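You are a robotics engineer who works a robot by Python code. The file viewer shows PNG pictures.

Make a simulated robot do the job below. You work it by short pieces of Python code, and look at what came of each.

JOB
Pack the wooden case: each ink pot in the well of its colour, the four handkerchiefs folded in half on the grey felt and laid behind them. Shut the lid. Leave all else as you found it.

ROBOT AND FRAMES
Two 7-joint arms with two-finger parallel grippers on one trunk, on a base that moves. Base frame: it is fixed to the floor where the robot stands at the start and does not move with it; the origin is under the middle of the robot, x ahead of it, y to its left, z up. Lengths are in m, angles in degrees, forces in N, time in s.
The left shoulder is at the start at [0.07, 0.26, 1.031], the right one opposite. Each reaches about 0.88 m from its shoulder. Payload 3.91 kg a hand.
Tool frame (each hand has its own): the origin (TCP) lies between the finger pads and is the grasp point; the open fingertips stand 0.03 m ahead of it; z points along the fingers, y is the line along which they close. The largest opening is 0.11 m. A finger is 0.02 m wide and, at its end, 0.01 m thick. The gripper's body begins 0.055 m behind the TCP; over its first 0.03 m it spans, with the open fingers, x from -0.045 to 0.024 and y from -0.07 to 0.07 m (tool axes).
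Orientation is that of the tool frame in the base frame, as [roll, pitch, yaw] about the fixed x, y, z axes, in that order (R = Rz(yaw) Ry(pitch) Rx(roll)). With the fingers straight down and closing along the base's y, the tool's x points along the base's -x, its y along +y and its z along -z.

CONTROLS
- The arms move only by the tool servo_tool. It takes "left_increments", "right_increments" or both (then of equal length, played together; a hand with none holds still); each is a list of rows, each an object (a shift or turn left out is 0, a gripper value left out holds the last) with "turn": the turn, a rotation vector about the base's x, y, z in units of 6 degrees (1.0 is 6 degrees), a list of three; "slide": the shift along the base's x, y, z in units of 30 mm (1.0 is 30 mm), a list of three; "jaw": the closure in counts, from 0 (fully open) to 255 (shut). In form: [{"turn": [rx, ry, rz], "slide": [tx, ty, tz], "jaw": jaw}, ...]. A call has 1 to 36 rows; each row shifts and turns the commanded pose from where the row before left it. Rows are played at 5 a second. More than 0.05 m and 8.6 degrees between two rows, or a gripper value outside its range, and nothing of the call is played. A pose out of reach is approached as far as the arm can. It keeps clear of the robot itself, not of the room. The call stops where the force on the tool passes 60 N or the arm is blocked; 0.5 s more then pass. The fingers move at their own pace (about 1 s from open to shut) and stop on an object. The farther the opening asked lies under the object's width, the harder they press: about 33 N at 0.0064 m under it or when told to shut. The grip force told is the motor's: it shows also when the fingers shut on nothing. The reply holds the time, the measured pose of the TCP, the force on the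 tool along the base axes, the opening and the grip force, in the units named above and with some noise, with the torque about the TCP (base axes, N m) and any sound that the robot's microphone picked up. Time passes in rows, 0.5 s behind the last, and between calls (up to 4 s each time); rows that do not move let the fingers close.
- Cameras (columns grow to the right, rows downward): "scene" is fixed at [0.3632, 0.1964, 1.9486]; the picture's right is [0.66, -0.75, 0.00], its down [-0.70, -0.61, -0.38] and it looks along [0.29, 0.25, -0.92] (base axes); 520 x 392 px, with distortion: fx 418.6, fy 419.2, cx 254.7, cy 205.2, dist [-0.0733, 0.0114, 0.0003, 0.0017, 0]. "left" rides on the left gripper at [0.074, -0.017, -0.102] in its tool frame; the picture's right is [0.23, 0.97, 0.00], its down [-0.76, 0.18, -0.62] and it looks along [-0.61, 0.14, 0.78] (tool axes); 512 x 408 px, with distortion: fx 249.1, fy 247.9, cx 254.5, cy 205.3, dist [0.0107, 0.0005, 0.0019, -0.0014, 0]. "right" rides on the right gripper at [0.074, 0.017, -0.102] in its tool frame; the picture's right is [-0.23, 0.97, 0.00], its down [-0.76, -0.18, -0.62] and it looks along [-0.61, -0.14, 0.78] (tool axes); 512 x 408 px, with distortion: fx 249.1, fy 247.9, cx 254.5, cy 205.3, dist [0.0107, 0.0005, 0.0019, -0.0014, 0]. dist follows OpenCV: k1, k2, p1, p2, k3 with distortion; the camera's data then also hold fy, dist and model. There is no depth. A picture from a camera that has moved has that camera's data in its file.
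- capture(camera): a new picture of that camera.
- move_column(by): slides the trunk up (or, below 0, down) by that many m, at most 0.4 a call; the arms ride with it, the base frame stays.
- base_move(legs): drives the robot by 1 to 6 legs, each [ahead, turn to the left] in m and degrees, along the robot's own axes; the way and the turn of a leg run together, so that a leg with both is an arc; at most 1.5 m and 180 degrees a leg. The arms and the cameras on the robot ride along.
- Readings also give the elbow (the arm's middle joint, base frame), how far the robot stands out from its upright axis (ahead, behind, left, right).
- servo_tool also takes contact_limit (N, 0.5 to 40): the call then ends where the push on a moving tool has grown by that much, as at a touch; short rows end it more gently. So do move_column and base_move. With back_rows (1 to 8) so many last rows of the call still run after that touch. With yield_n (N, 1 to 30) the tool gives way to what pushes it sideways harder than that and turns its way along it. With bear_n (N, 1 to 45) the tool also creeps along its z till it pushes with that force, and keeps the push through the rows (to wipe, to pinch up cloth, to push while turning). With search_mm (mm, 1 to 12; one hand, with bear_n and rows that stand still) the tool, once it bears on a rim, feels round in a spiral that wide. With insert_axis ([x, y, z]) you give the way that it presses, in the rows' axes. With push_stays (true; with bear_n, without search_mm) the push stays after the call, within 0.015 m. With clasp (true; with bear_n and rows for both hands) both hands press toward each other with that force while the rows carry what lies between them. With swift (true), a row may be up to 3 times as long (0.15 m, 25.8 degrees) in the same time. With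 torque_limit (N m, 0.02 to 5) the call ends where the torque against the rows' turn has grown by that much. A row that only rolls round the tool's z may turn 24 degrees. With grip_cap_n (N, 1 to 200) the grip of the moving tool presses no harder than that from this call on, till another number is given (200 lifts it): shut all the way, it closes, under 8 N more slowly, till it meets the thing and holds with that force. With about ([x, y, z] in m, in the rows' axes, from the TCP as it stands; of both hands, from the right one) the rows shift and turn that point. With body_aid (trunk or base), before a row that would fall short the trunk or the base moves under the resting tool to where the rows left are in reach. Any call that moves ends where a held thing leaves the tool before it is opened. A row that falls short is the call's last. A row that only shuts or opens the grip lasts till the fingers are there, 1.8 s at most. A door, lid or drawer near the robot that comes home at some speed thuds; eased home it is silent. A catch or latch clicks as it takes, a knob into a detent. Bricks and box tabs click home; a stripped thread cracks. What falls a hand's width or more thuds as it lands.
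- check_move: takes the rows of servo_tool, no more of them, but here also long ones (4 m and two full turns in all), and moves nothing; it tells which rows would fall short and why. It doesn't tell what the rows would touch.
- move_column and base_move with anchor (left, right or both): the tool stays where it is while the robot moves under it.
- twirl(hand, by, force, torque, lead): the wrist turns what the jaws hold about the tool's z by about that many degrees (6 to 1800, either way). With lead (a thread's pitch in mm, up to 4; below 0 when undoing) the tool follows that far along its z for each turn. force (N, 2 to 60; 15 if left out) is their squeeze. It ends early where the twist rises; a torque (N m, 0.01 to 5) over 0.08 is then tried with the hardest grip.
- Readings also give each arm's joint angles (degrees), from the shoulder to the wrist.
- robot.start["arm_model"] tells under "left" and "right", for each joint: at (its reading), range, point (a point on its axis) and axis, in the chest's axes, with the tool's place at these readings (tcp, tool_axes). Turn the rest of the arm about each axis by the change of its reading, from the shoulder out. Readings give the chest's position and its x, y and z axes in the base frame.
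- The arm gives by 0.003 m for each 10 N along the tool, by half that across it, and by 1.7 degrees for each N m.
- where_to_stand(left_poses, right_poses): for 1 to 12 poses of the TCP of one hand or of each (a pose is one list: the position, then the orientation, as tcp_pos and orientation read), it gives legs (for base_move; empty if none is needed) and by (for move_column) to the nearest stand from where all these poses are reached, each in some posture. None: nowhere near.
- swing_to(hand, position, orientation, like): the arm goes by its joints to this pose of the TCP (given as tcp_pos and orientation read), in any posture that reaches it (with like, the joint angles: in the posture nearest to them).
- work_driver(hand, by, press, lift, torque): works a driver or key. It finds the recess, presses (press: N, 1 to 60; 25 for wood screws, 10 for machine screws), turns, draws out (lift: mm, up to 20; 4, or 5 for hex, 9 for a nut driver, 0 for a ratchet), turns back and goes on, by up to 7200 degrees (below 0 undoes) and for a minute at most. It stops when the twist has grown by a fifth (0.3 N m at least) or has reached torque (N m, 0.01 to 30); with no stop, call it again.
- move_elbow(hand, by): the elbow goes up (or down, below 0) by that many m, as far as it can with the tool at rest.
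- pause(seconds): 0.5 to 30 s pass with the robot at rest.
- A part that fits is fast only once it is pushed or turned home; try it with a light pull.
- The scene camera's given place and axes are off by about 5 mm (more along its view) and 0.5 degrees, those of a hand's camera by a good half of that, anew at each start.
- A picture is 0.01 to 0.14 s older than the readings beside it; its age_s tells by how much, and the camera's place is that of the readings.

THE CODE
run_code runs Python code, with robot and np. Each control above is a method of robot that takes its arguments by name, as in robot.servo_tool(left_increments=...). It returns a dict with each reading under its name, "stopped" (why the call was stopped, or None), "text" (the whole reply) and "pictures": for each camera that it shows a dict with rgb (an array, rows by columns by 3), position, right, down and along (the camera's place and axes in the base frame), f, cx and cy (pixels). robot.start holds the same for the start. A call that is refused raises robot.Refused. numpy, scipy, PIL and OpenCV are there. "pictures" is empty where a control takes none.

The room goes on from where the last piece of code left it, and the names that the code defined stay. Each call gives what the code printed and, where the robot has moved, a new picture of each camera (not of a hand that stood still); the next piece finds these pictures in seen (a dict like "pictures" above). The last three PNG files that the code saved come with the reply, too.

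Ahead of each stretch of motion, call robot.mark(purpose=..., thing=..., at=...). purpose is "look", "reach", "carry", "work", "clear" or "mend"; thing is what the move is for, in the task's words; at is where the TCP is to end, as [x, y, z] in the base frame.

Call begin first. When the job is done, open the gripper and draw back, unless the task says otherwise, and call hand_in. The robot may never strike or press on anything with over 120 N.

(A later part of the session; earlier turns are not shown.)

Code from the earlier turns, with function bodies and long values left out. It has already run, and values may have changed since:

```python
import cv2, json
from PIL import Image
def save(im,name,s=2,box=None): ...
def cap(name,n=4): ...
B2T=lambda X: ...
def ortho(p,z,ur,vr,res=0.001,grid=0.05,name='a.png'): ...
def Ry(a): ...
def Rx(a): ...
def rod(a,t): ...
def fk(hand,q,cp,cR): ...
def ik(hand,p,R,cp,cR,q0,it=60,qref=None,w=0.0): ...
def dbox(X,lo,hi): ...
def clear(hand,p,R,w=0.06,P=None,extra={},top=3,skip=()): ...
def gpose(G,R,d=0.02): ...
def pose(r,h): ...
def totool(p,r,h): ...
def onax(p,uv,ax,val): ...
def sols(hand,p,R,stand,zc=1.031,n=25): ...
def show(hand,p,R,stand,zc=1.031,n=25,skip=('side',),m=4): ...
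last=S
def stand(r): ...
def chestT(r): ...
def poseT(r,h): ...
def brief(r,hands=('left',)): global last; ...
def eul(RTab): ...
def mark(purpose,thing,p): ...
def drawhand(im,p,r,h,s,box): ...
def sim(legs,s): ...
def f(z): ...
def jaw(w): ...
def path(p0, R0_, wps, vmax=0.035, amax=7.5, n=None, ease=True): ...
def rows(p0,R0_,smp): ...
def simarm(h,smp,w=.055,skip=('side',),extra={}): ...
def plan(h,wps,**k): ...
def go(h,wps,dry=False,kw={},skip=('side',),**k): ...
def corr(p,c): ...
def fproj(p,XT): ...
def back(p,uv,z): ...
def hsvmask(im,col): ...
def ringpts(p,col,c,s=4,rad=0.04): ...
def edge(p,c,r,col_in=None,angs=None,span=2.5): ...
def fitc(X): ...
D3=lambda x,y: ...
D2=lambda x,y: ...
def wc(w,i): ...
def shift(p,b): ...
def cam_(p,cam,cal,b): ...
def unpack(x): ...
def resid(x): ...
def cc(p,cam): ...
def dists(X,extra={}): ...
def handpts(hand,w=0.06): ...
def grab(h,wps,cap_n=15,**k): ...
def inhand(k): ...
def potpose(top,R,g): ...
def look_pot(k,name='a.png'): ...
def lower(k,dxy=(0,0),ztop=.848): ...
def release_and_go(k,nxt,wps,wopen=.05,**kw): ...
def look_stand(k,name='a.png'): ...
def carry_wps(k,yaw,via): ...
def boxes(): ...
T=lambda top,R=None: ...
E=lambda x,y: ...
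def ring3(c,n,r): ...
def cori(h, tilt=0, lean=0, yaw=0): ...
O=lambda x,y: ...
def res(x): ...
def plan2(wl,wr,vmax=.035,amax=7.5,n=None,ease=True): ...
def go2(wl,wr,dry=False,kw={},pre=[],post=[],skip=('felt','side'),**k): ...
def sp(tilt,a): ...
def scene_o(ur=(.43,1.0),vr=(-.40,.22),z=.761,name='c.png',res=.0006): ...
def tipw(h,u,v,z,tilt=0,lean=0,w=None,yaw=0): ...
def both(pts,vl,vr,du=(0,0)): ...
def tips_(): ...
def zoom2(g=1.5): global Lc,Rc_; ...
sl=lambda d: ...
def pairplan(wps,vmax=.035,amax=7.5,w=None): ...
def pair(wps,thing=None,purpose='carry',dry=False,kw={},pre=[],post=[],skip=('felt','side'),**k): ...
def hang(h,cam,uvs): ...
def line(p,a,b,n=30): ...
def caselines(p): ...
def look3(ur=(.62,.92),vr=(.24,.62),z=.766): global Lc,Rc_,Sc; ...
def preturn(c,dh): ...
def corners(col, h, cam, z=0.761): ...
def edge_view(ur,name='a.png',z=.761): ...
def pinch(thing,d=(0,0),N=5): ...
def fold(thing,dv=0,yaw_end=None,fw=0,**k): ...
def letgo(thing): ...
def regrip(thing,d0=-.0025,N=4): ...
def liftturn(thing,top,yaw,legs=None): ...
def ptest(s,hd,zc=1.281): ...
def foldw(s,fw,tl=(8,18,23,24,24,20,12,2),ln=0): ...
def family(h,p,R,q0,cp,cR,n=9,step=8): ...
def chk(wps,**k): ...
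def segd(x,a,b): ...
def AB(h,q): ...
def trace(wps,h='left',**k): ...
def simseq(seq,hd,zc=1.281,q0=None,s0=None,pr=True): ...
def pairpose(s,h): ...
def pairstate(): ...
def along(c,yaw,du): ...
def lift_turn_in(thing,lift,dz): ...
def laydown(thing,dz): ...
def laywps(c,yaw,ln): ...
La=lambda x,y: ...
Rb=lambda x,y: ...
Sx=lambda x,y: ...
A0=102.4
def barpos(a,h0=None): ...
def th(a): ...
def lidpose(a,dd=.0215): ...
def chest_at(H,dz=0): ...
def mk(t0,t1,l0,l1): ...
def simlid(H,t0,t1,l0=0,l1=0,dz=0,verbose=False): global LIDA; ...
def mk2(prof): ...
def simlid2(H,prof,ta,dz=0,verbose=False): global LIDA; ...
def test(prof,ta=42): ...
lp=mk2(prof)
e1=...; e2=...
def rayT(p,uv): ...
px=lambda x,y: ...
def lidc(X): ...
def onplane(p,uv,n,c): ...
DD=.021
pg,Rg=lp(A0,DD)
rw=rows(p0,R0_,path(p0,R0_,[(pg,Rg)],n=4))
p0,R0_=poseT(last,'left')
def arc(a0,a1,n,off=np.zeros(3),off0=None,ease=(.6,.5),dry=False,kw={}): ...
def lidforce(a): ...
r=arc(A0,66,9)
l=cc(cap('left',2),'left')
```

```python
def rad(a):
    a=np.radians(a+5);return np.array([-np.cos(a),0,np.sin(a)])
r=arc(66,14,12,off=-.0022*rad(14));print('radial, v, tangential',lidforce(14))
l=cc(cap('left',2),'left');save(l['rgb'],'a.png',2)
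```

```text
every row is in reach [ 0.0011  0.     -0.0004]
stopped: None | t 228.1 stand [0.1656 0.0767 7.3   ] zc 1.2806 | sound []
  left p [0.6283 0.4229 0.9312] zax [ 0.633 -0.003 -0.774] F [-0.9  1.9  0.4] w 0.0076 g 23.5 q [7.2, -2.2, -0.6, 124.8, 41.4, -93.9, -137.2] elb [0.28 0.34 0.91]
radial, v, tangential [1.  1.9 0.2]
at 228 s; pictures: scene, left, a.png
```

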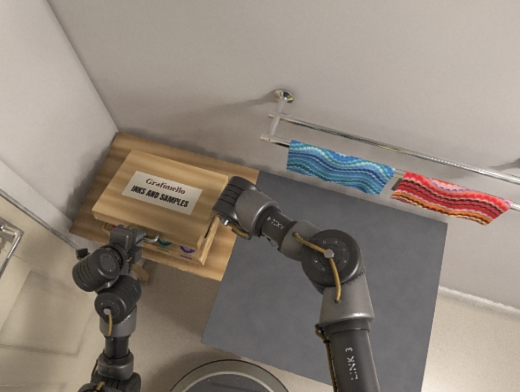

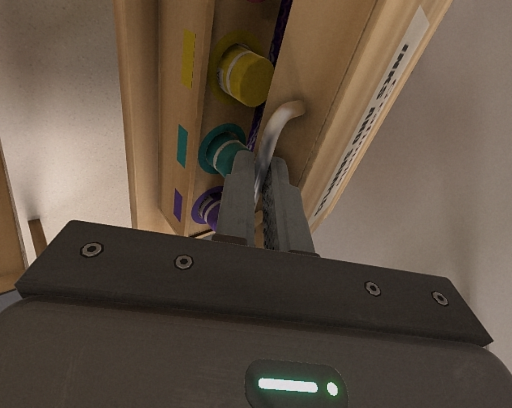

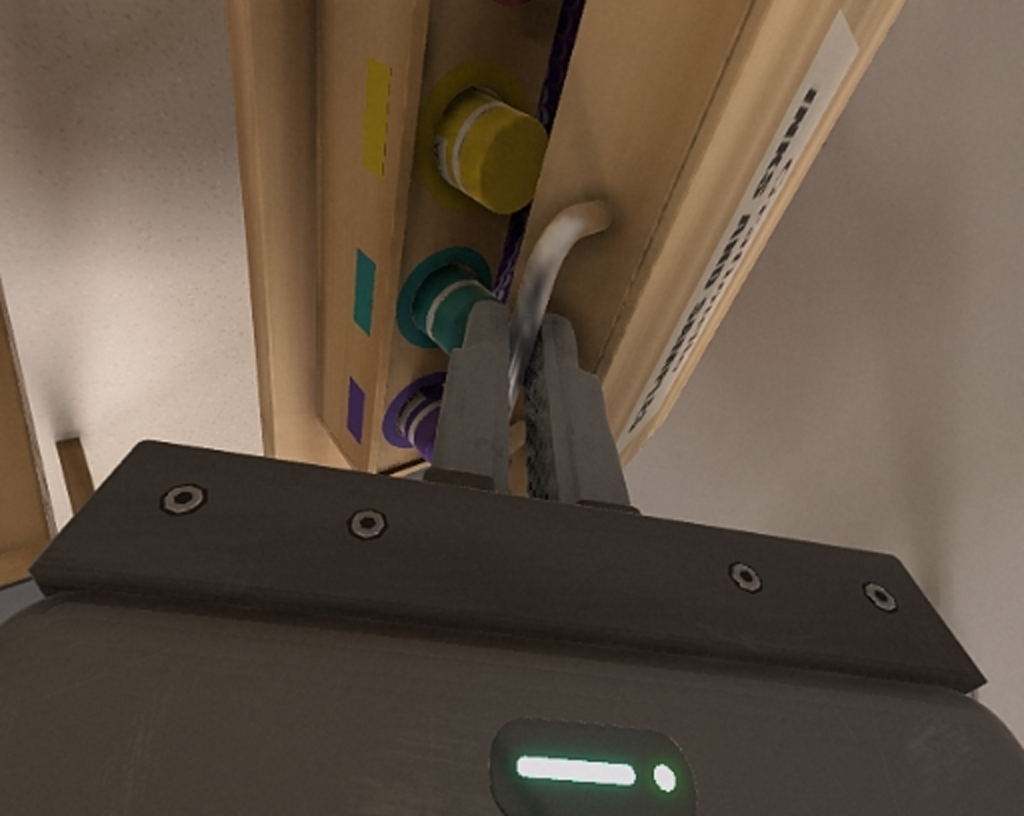

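```python
r=arc(14,-1.3,9,off=-.002*rad(0),ease=(1,.5),kw=dict(contact_limit=7));print('radial, v, tangential',lidforce(0))
print(r['text'][:300]);print('closed pose would be',lp(0,DD)[0])
l=cc(cap('left',2),'left');save(l['rgb'],'a.png',2)
```

```text
every row is in reach [ 0.0004  0.0004 -0.0002]
stopped: None | t 231.2 stand [0.1655 0.0767 7.3   ] zc 1.2806 | sound ['heard: thud']
  left p [0.6172 0.4219 0.8658] zax [ 0.543 -0.001 -0.84 ] F [-1.7  0.5  0.5] w 0.0076 g 23.1 q [4.7, -7.9, 4.7, 117.2, 40.8, -88.8, -144.3] elb [0.27 0.3  0.91]
radial, v, tangential [1.7 0.5 0.5]
time_s: 231.2
left_tcp_pos: [0.3956, 0.6344, 0.8658]
left_orientation: [147.1, 0.3, 114.1]
left_contact_force: [-1.8, -0.2, 0.5]
left_ft_torque: [0.03, 0.02, 0.07]
left_width: 0.0076
left_finger_force: 23.1
left_joint angles: [4.7, -7.9, 4.7, 117.2, 40.8, -88.8, -144.3]
left_elbow: [0.124, 0.385, 0.
closed pose would be [0.6161 0.4225 0.8711]
at 231 s; pictures: scene, left, a.png
```

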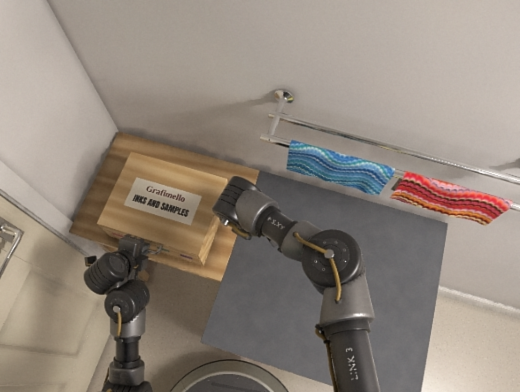

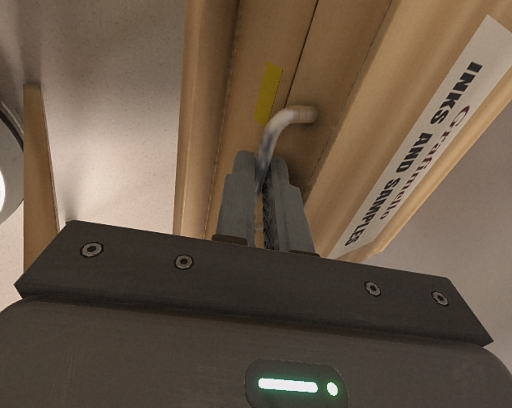

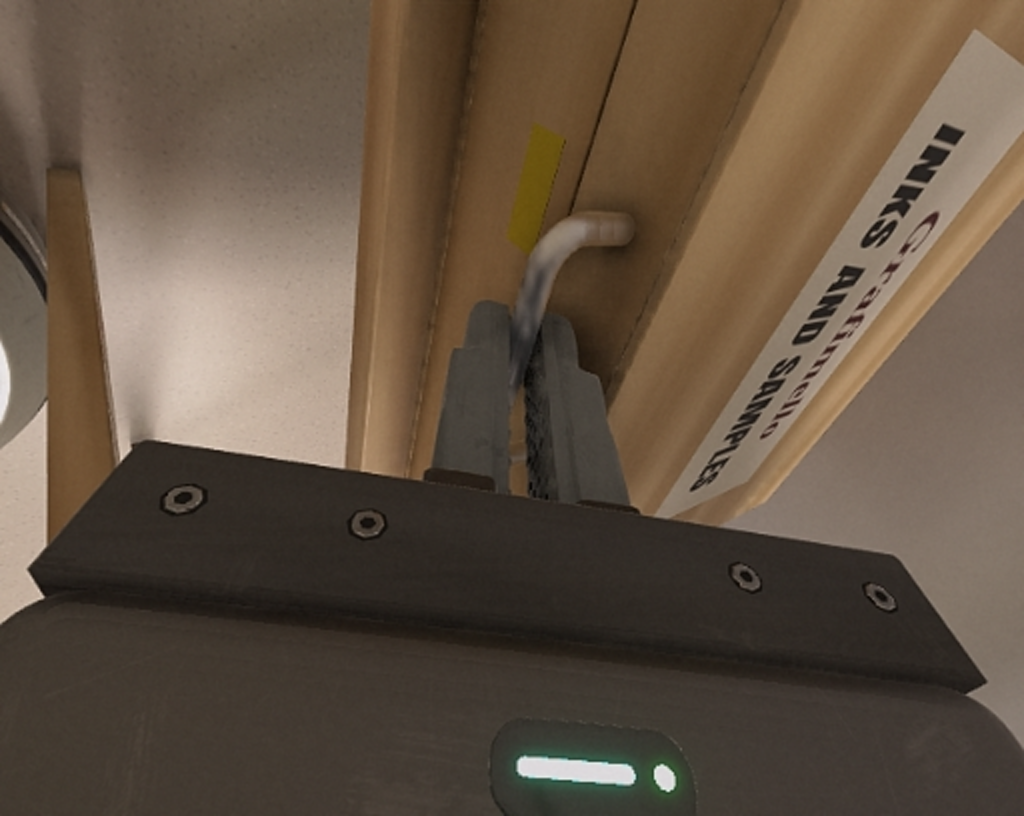

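```python
print('now',poseT(last,'left')[0])
mark('work','lid of the wooden case',poseT(last,'left')[0]+[0,0,-.002])
r=robot.servo_tool(left_increments=[{'slide':sl(np.array([0.0001,0,-.001]))}]*4,contact_limit=5);brief(r)
l2=cc(cap('left',3),'left')
a_=cv2.resize(l['rgb'][0:140,250:350],None,fx=6,fy=6,interpolation=cv2.INTER_CUBIC);b_=cv2.resize(l2['rgb'][0:140,250:350],None,fx=6,fy=6,interpolation=cv2.INTER_CUBIC)
Image.fromarray(np.hstack([a_,b_])).save('a.png')
```

```text
now [0.6172 0.4219 0.8658]
stopped: stopped in row 3 (left hand): the force on the tool changed by as much as was asked; the commanded pose now lies on the row's line, as far along as the tool got | t 232.4 stand [0.1655 0.0767 7.3   ] zc 1.2805 | sound []
  left p [0.6175 0.422  0.8659] zax [ 0.536 -0.004 -0.844] F [-3.  -1.9  1. ] w 0.0076 g 23.5 q [4.9, -7.0, 4.0, 116.9, 40.7, -89.5, -143.1] elb [0.27 0.31 0.91]
at 232 s; pictures: scene, a.png
```

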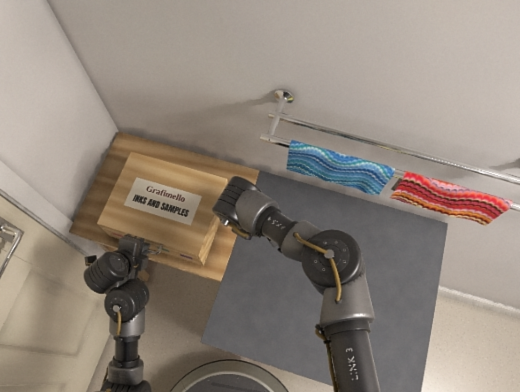

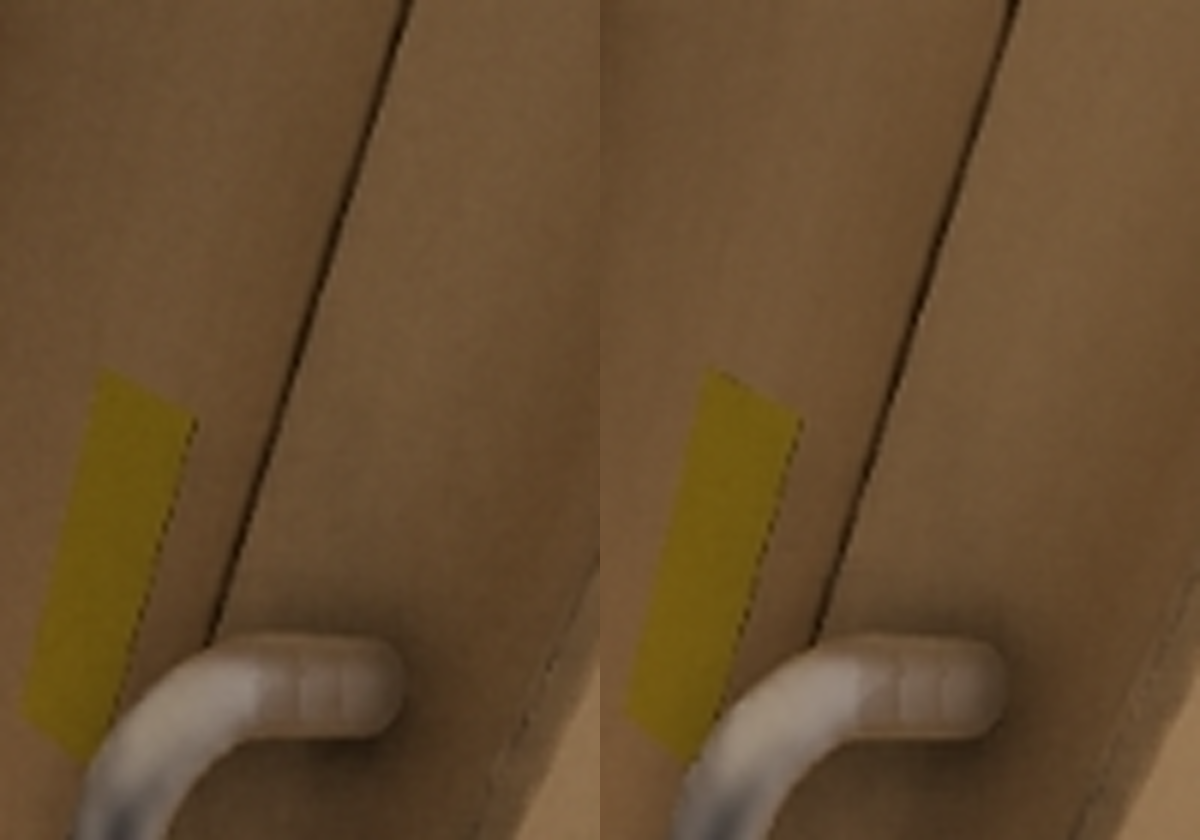

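```python
pL,RL=poseT(last,'left');pR,RR=poseT(last,'right')
endL=pL+np.array([-.06,0,.15]);endR=pR+np.array([-.11,-.08,.07])
smL=path(pL,RL,[(pL-.035*RL[:,2],RL,.015),(endL,RL,.06)],n=9)
smL[0]=(smL[0][0],smL[0][1],.015)
smR=path(pR,RR,[(endR,RR,.06)],n=9)
rl=rows(pL,RL,smL);rr=rows(pR,RR,smR)
c=robot.check_move(left_increments=rl,right_increments=rr)['text'];print(c)
LIDA=0;print([(np.round(p,3).tolist(),w) for p,R,w in smL]);print(simarm('left',smL),simarm('right',smR))
if 'every row is in reach' in c:
    mark('clear','lid of the wooden case',endL)
    r=robot.servo_tool(left_increments=[{'jaw':jaw(.015)}]);brief(r)
    if r['left_width']>.012:
        r=robot.servo_tool(left_increments=rl,right_increments=rr);brief(r,('left','right'))
s=cc(cap('scene',4),'scene');save(s['rgb'],'a.png',2)
ortho(s,.866,(.58,.98),(.2,.66),.0005,name='c.png')
```

```text
left hand would fall short: row 9 (row 9: joint 4, 6 at its end (1 is at the shoulder); short by 0.003 m and 0.0 degrees; another posture of the arm reaches the last pose; with body_aid the robot looks for a place from which the rows are in reach)
[([0.61, 0.422, 0.876], 0.015), ([0.6, 0.422, 0.893], 0.015), ([0.591, 0.422, 0.911], 0.06), ([0.583, 0.422, 0.929], 0.06), ([0.576, 0.422, 0.948], 0.06), ([0.569, 0.422, 0.967], 0.06), ([0.564, 0.422, 0.987], 0.06), ([0.559, 0.422, 1.007], 0.06), ([0.557, 0.422, 1.016], 0.06)]
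((-0.013, 'dhandle', 'upper'), np.float64(0.0141), array([  37.,   48.,  -67.,  142.,   82., -113., -101.])) ((0.07, 'rail', 'body'), np.float64(0.0), array([  97.,    3., -110.,  107.,  -82.,  -16.,  127.]))
at 232 s; pictures: scene, a.png, c.png
```

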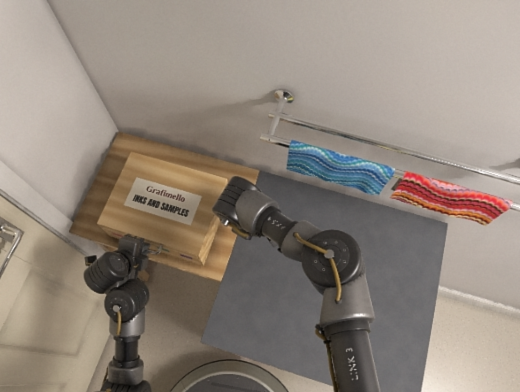

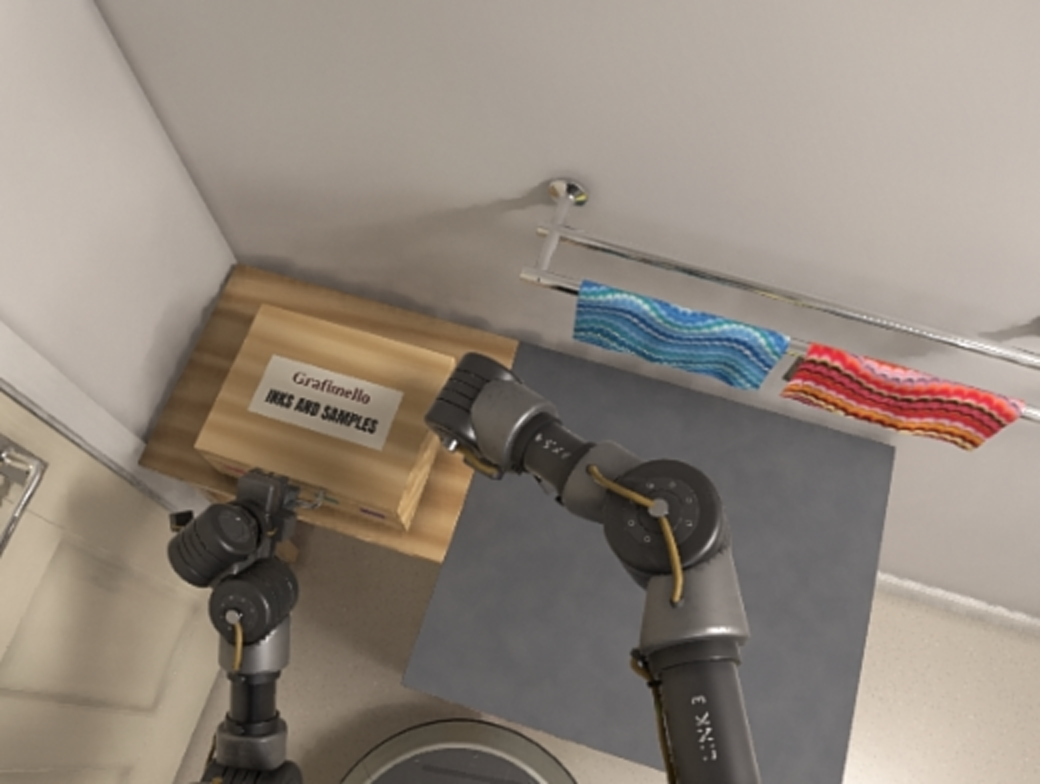

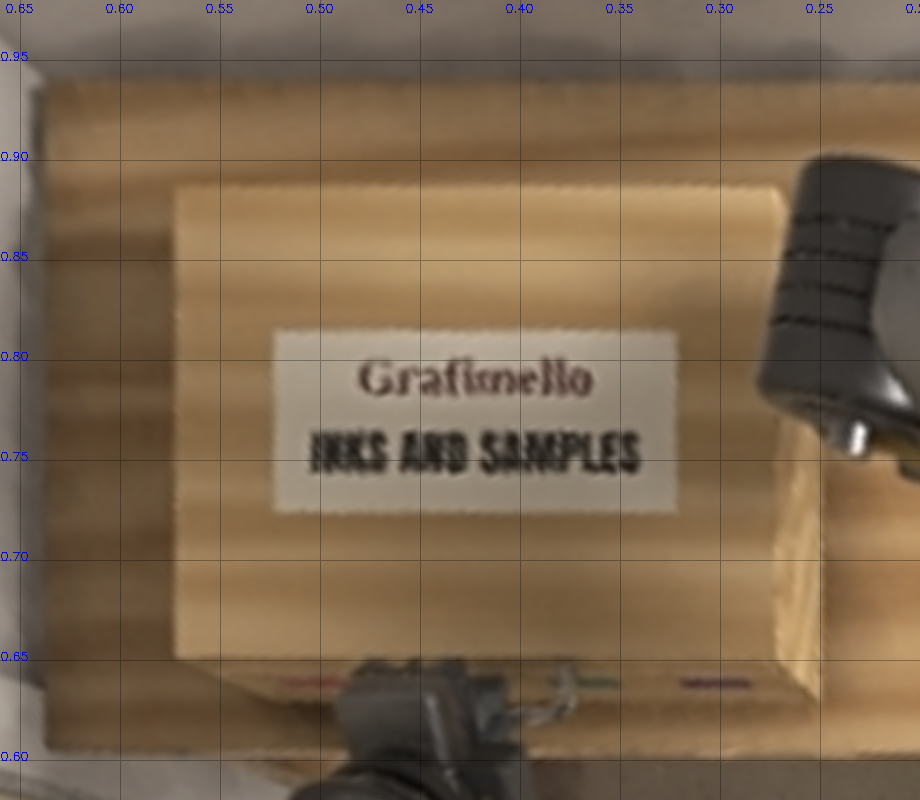

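```python
endL=np.array([.605,.422,1.0])
smL=path(pL,RL,[(pL-.04*RL[:,2],cori('left',36),.015),(endL,cori('left',49),.06)],n=9)
rl=rows(pL,RL,smL)
c=robot.check_move(left_increments=rl,right_increments=rr)['text'];print(c)
sa=simarm('left',smL);print([(np.round(p,3).tolist(),w) for p,R,w in smL]);print(sa)
if 'every row is in reach' in c and sa[0][0]>0 and sa[1]<.001:
    mark('clear','lid of the wooden case',endL)
    r=robot.servo_tool(left_increments=[{'jaw':jaw(.015)}]);brief(r)
    if r['left_width']>.012:
        r=robot.servo_tool(left_increments=rl,right_increments=rr);brief(r,('left','right'))
        s=cc(cap('scene',4),'scene');save(s['rgb'],'a.png',2)
        ortho(s,.866,(.58,.98),(.2,.66),.0005,name='c.png')
```

```text
every row is in reach
[([0.61, 0.422, 0.874], 0.015), ([0.599, 0.422, 0.889], 0.015), ([0.596, 0.422, 0.905], 0.06), ([0.596, 0.422, 0.921], 0.06), ([0.597, 0.422, 0.938], 0.06), ([0.598, 0.422, 0.955], 0.06), ([0.6, 0.422, 0.973], 0.06), ([0.603, 0.422, 0.991], 0.06), ([0.605, 0.422, 1.0], 0.06)]
((0.007, 'lid', 'fing'), np.float64(0.0001), array([   6.,   -3.,    1.,  138.,   38.,  -97., -136.]))
stopped: None | t 232.9 stand [0.1656 0.0767 7.3   ] zc 1.2806 | sound []
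  left p [0.6182 0.4223 0.8659] zax [ 0.54   0.001 -0.842] F [-1.1  0.   0.9] w 0.0154 g 0.1 q [4.8, -7.4, 4.3, 117.0, 40.4, -89.0, -143.9] elb [0.27 0.31 0.91]
stopped: None | t 235.2 stand [0.1655 0.0767 7.3   ] zc 1.2807 | sound []
  left p [0.6055 0.4227 1.    ] zax [ 0.758  0.007 -0.652] F [0.1 0.1 0.3] w 0.0597 g 0.0 q [6.2, -2.8, 1.0, 137.7, 37.7, -96.3, -135.6] elb [0.27 0.34 0.91]
  right p [0.6732 0.0672 0.9864] zax [ 0.359 -0.094 -0.928] F [0.5 0.2 0.2] w 0.0597 g 0.1 q [104.7, -0.2, -120.3, 108.3, -70.4, -12.1, 129.4] elb [ 0.63 -0.1   1.36]
at 235 s; pictures: scene, right, left, a.png, c.png
```

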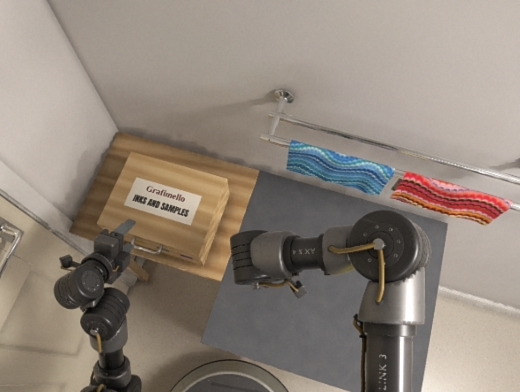

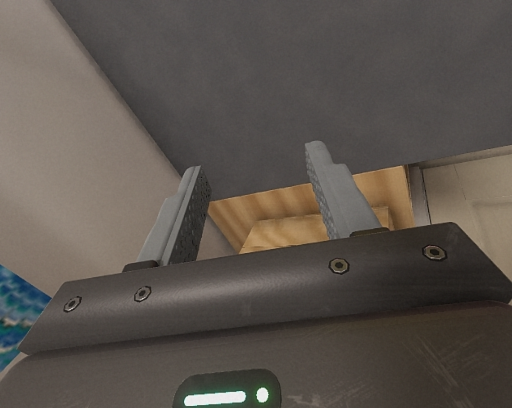

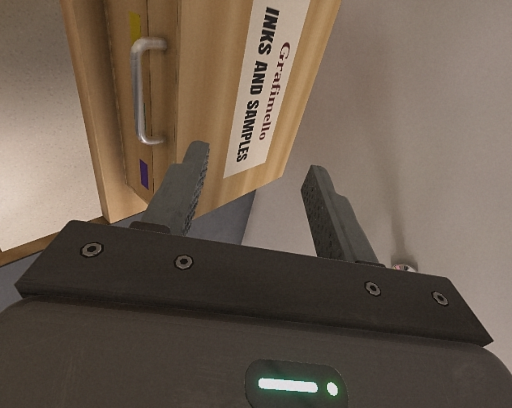

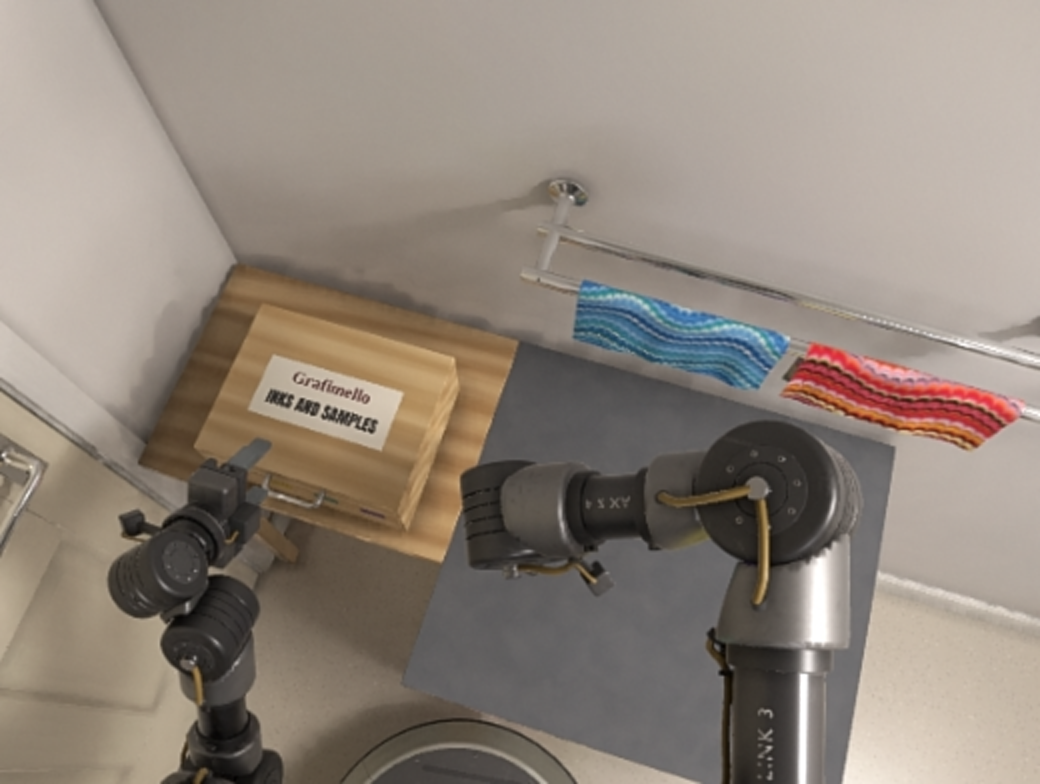

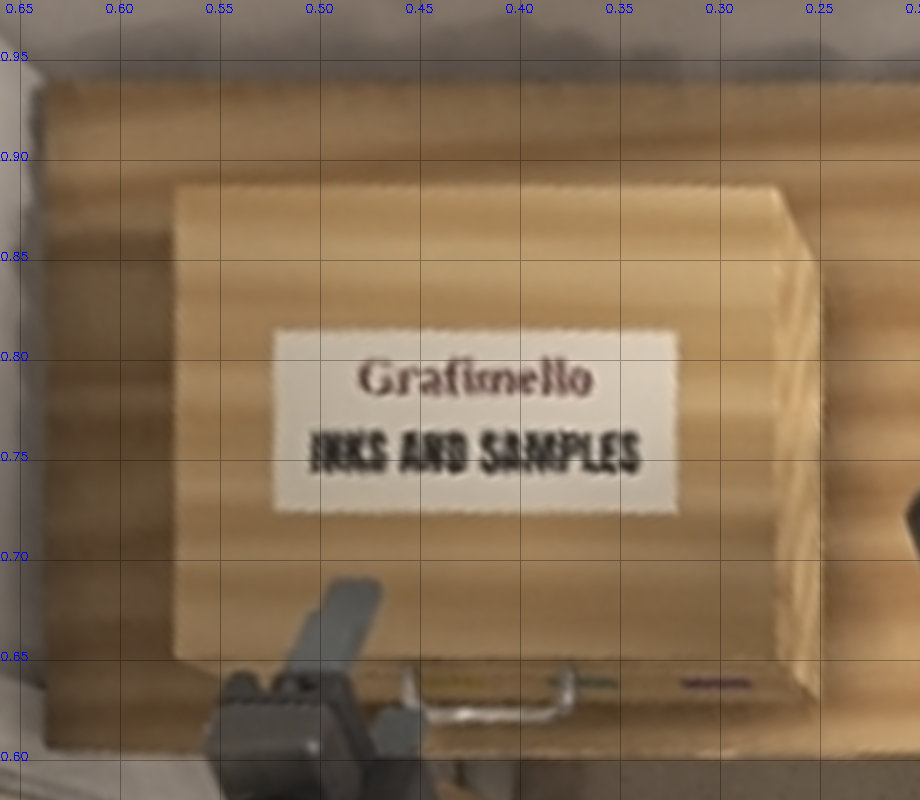

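```python
s0=robot.start['pictures']['scene']['rgb']
Image.fromarray(cv2.resize(np.hstack([s0,s['rgb']]),None,fx=1.8,fy=1.8,interpolation=cv2.INTER_CUBIC)).save('a.png')
```

```text
at 235 s; pictures: a.png
```

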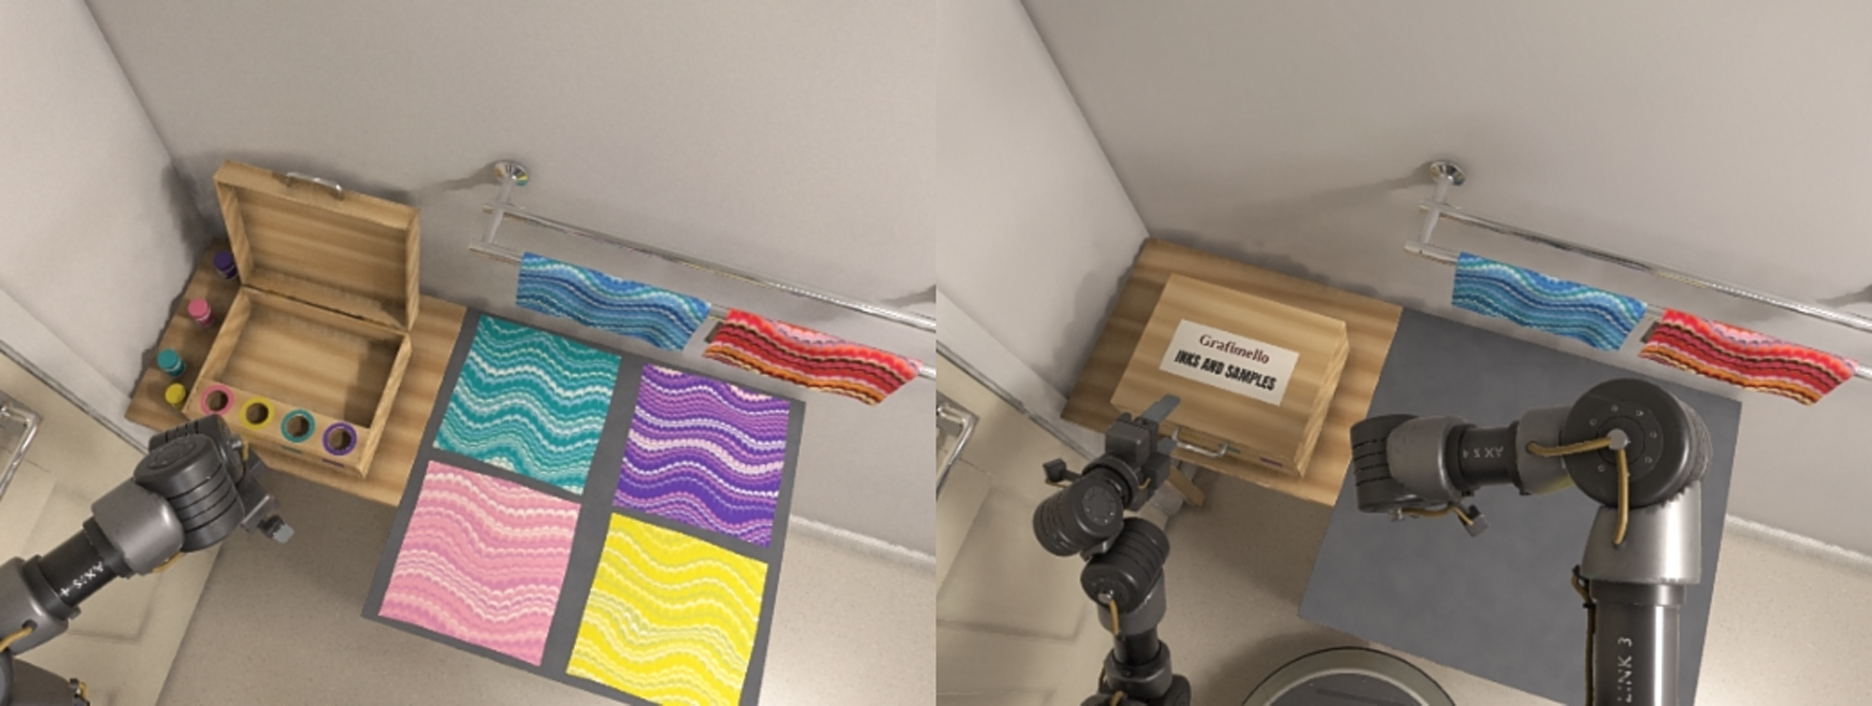

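Request:
hand_in()

```text
Handed in.
```

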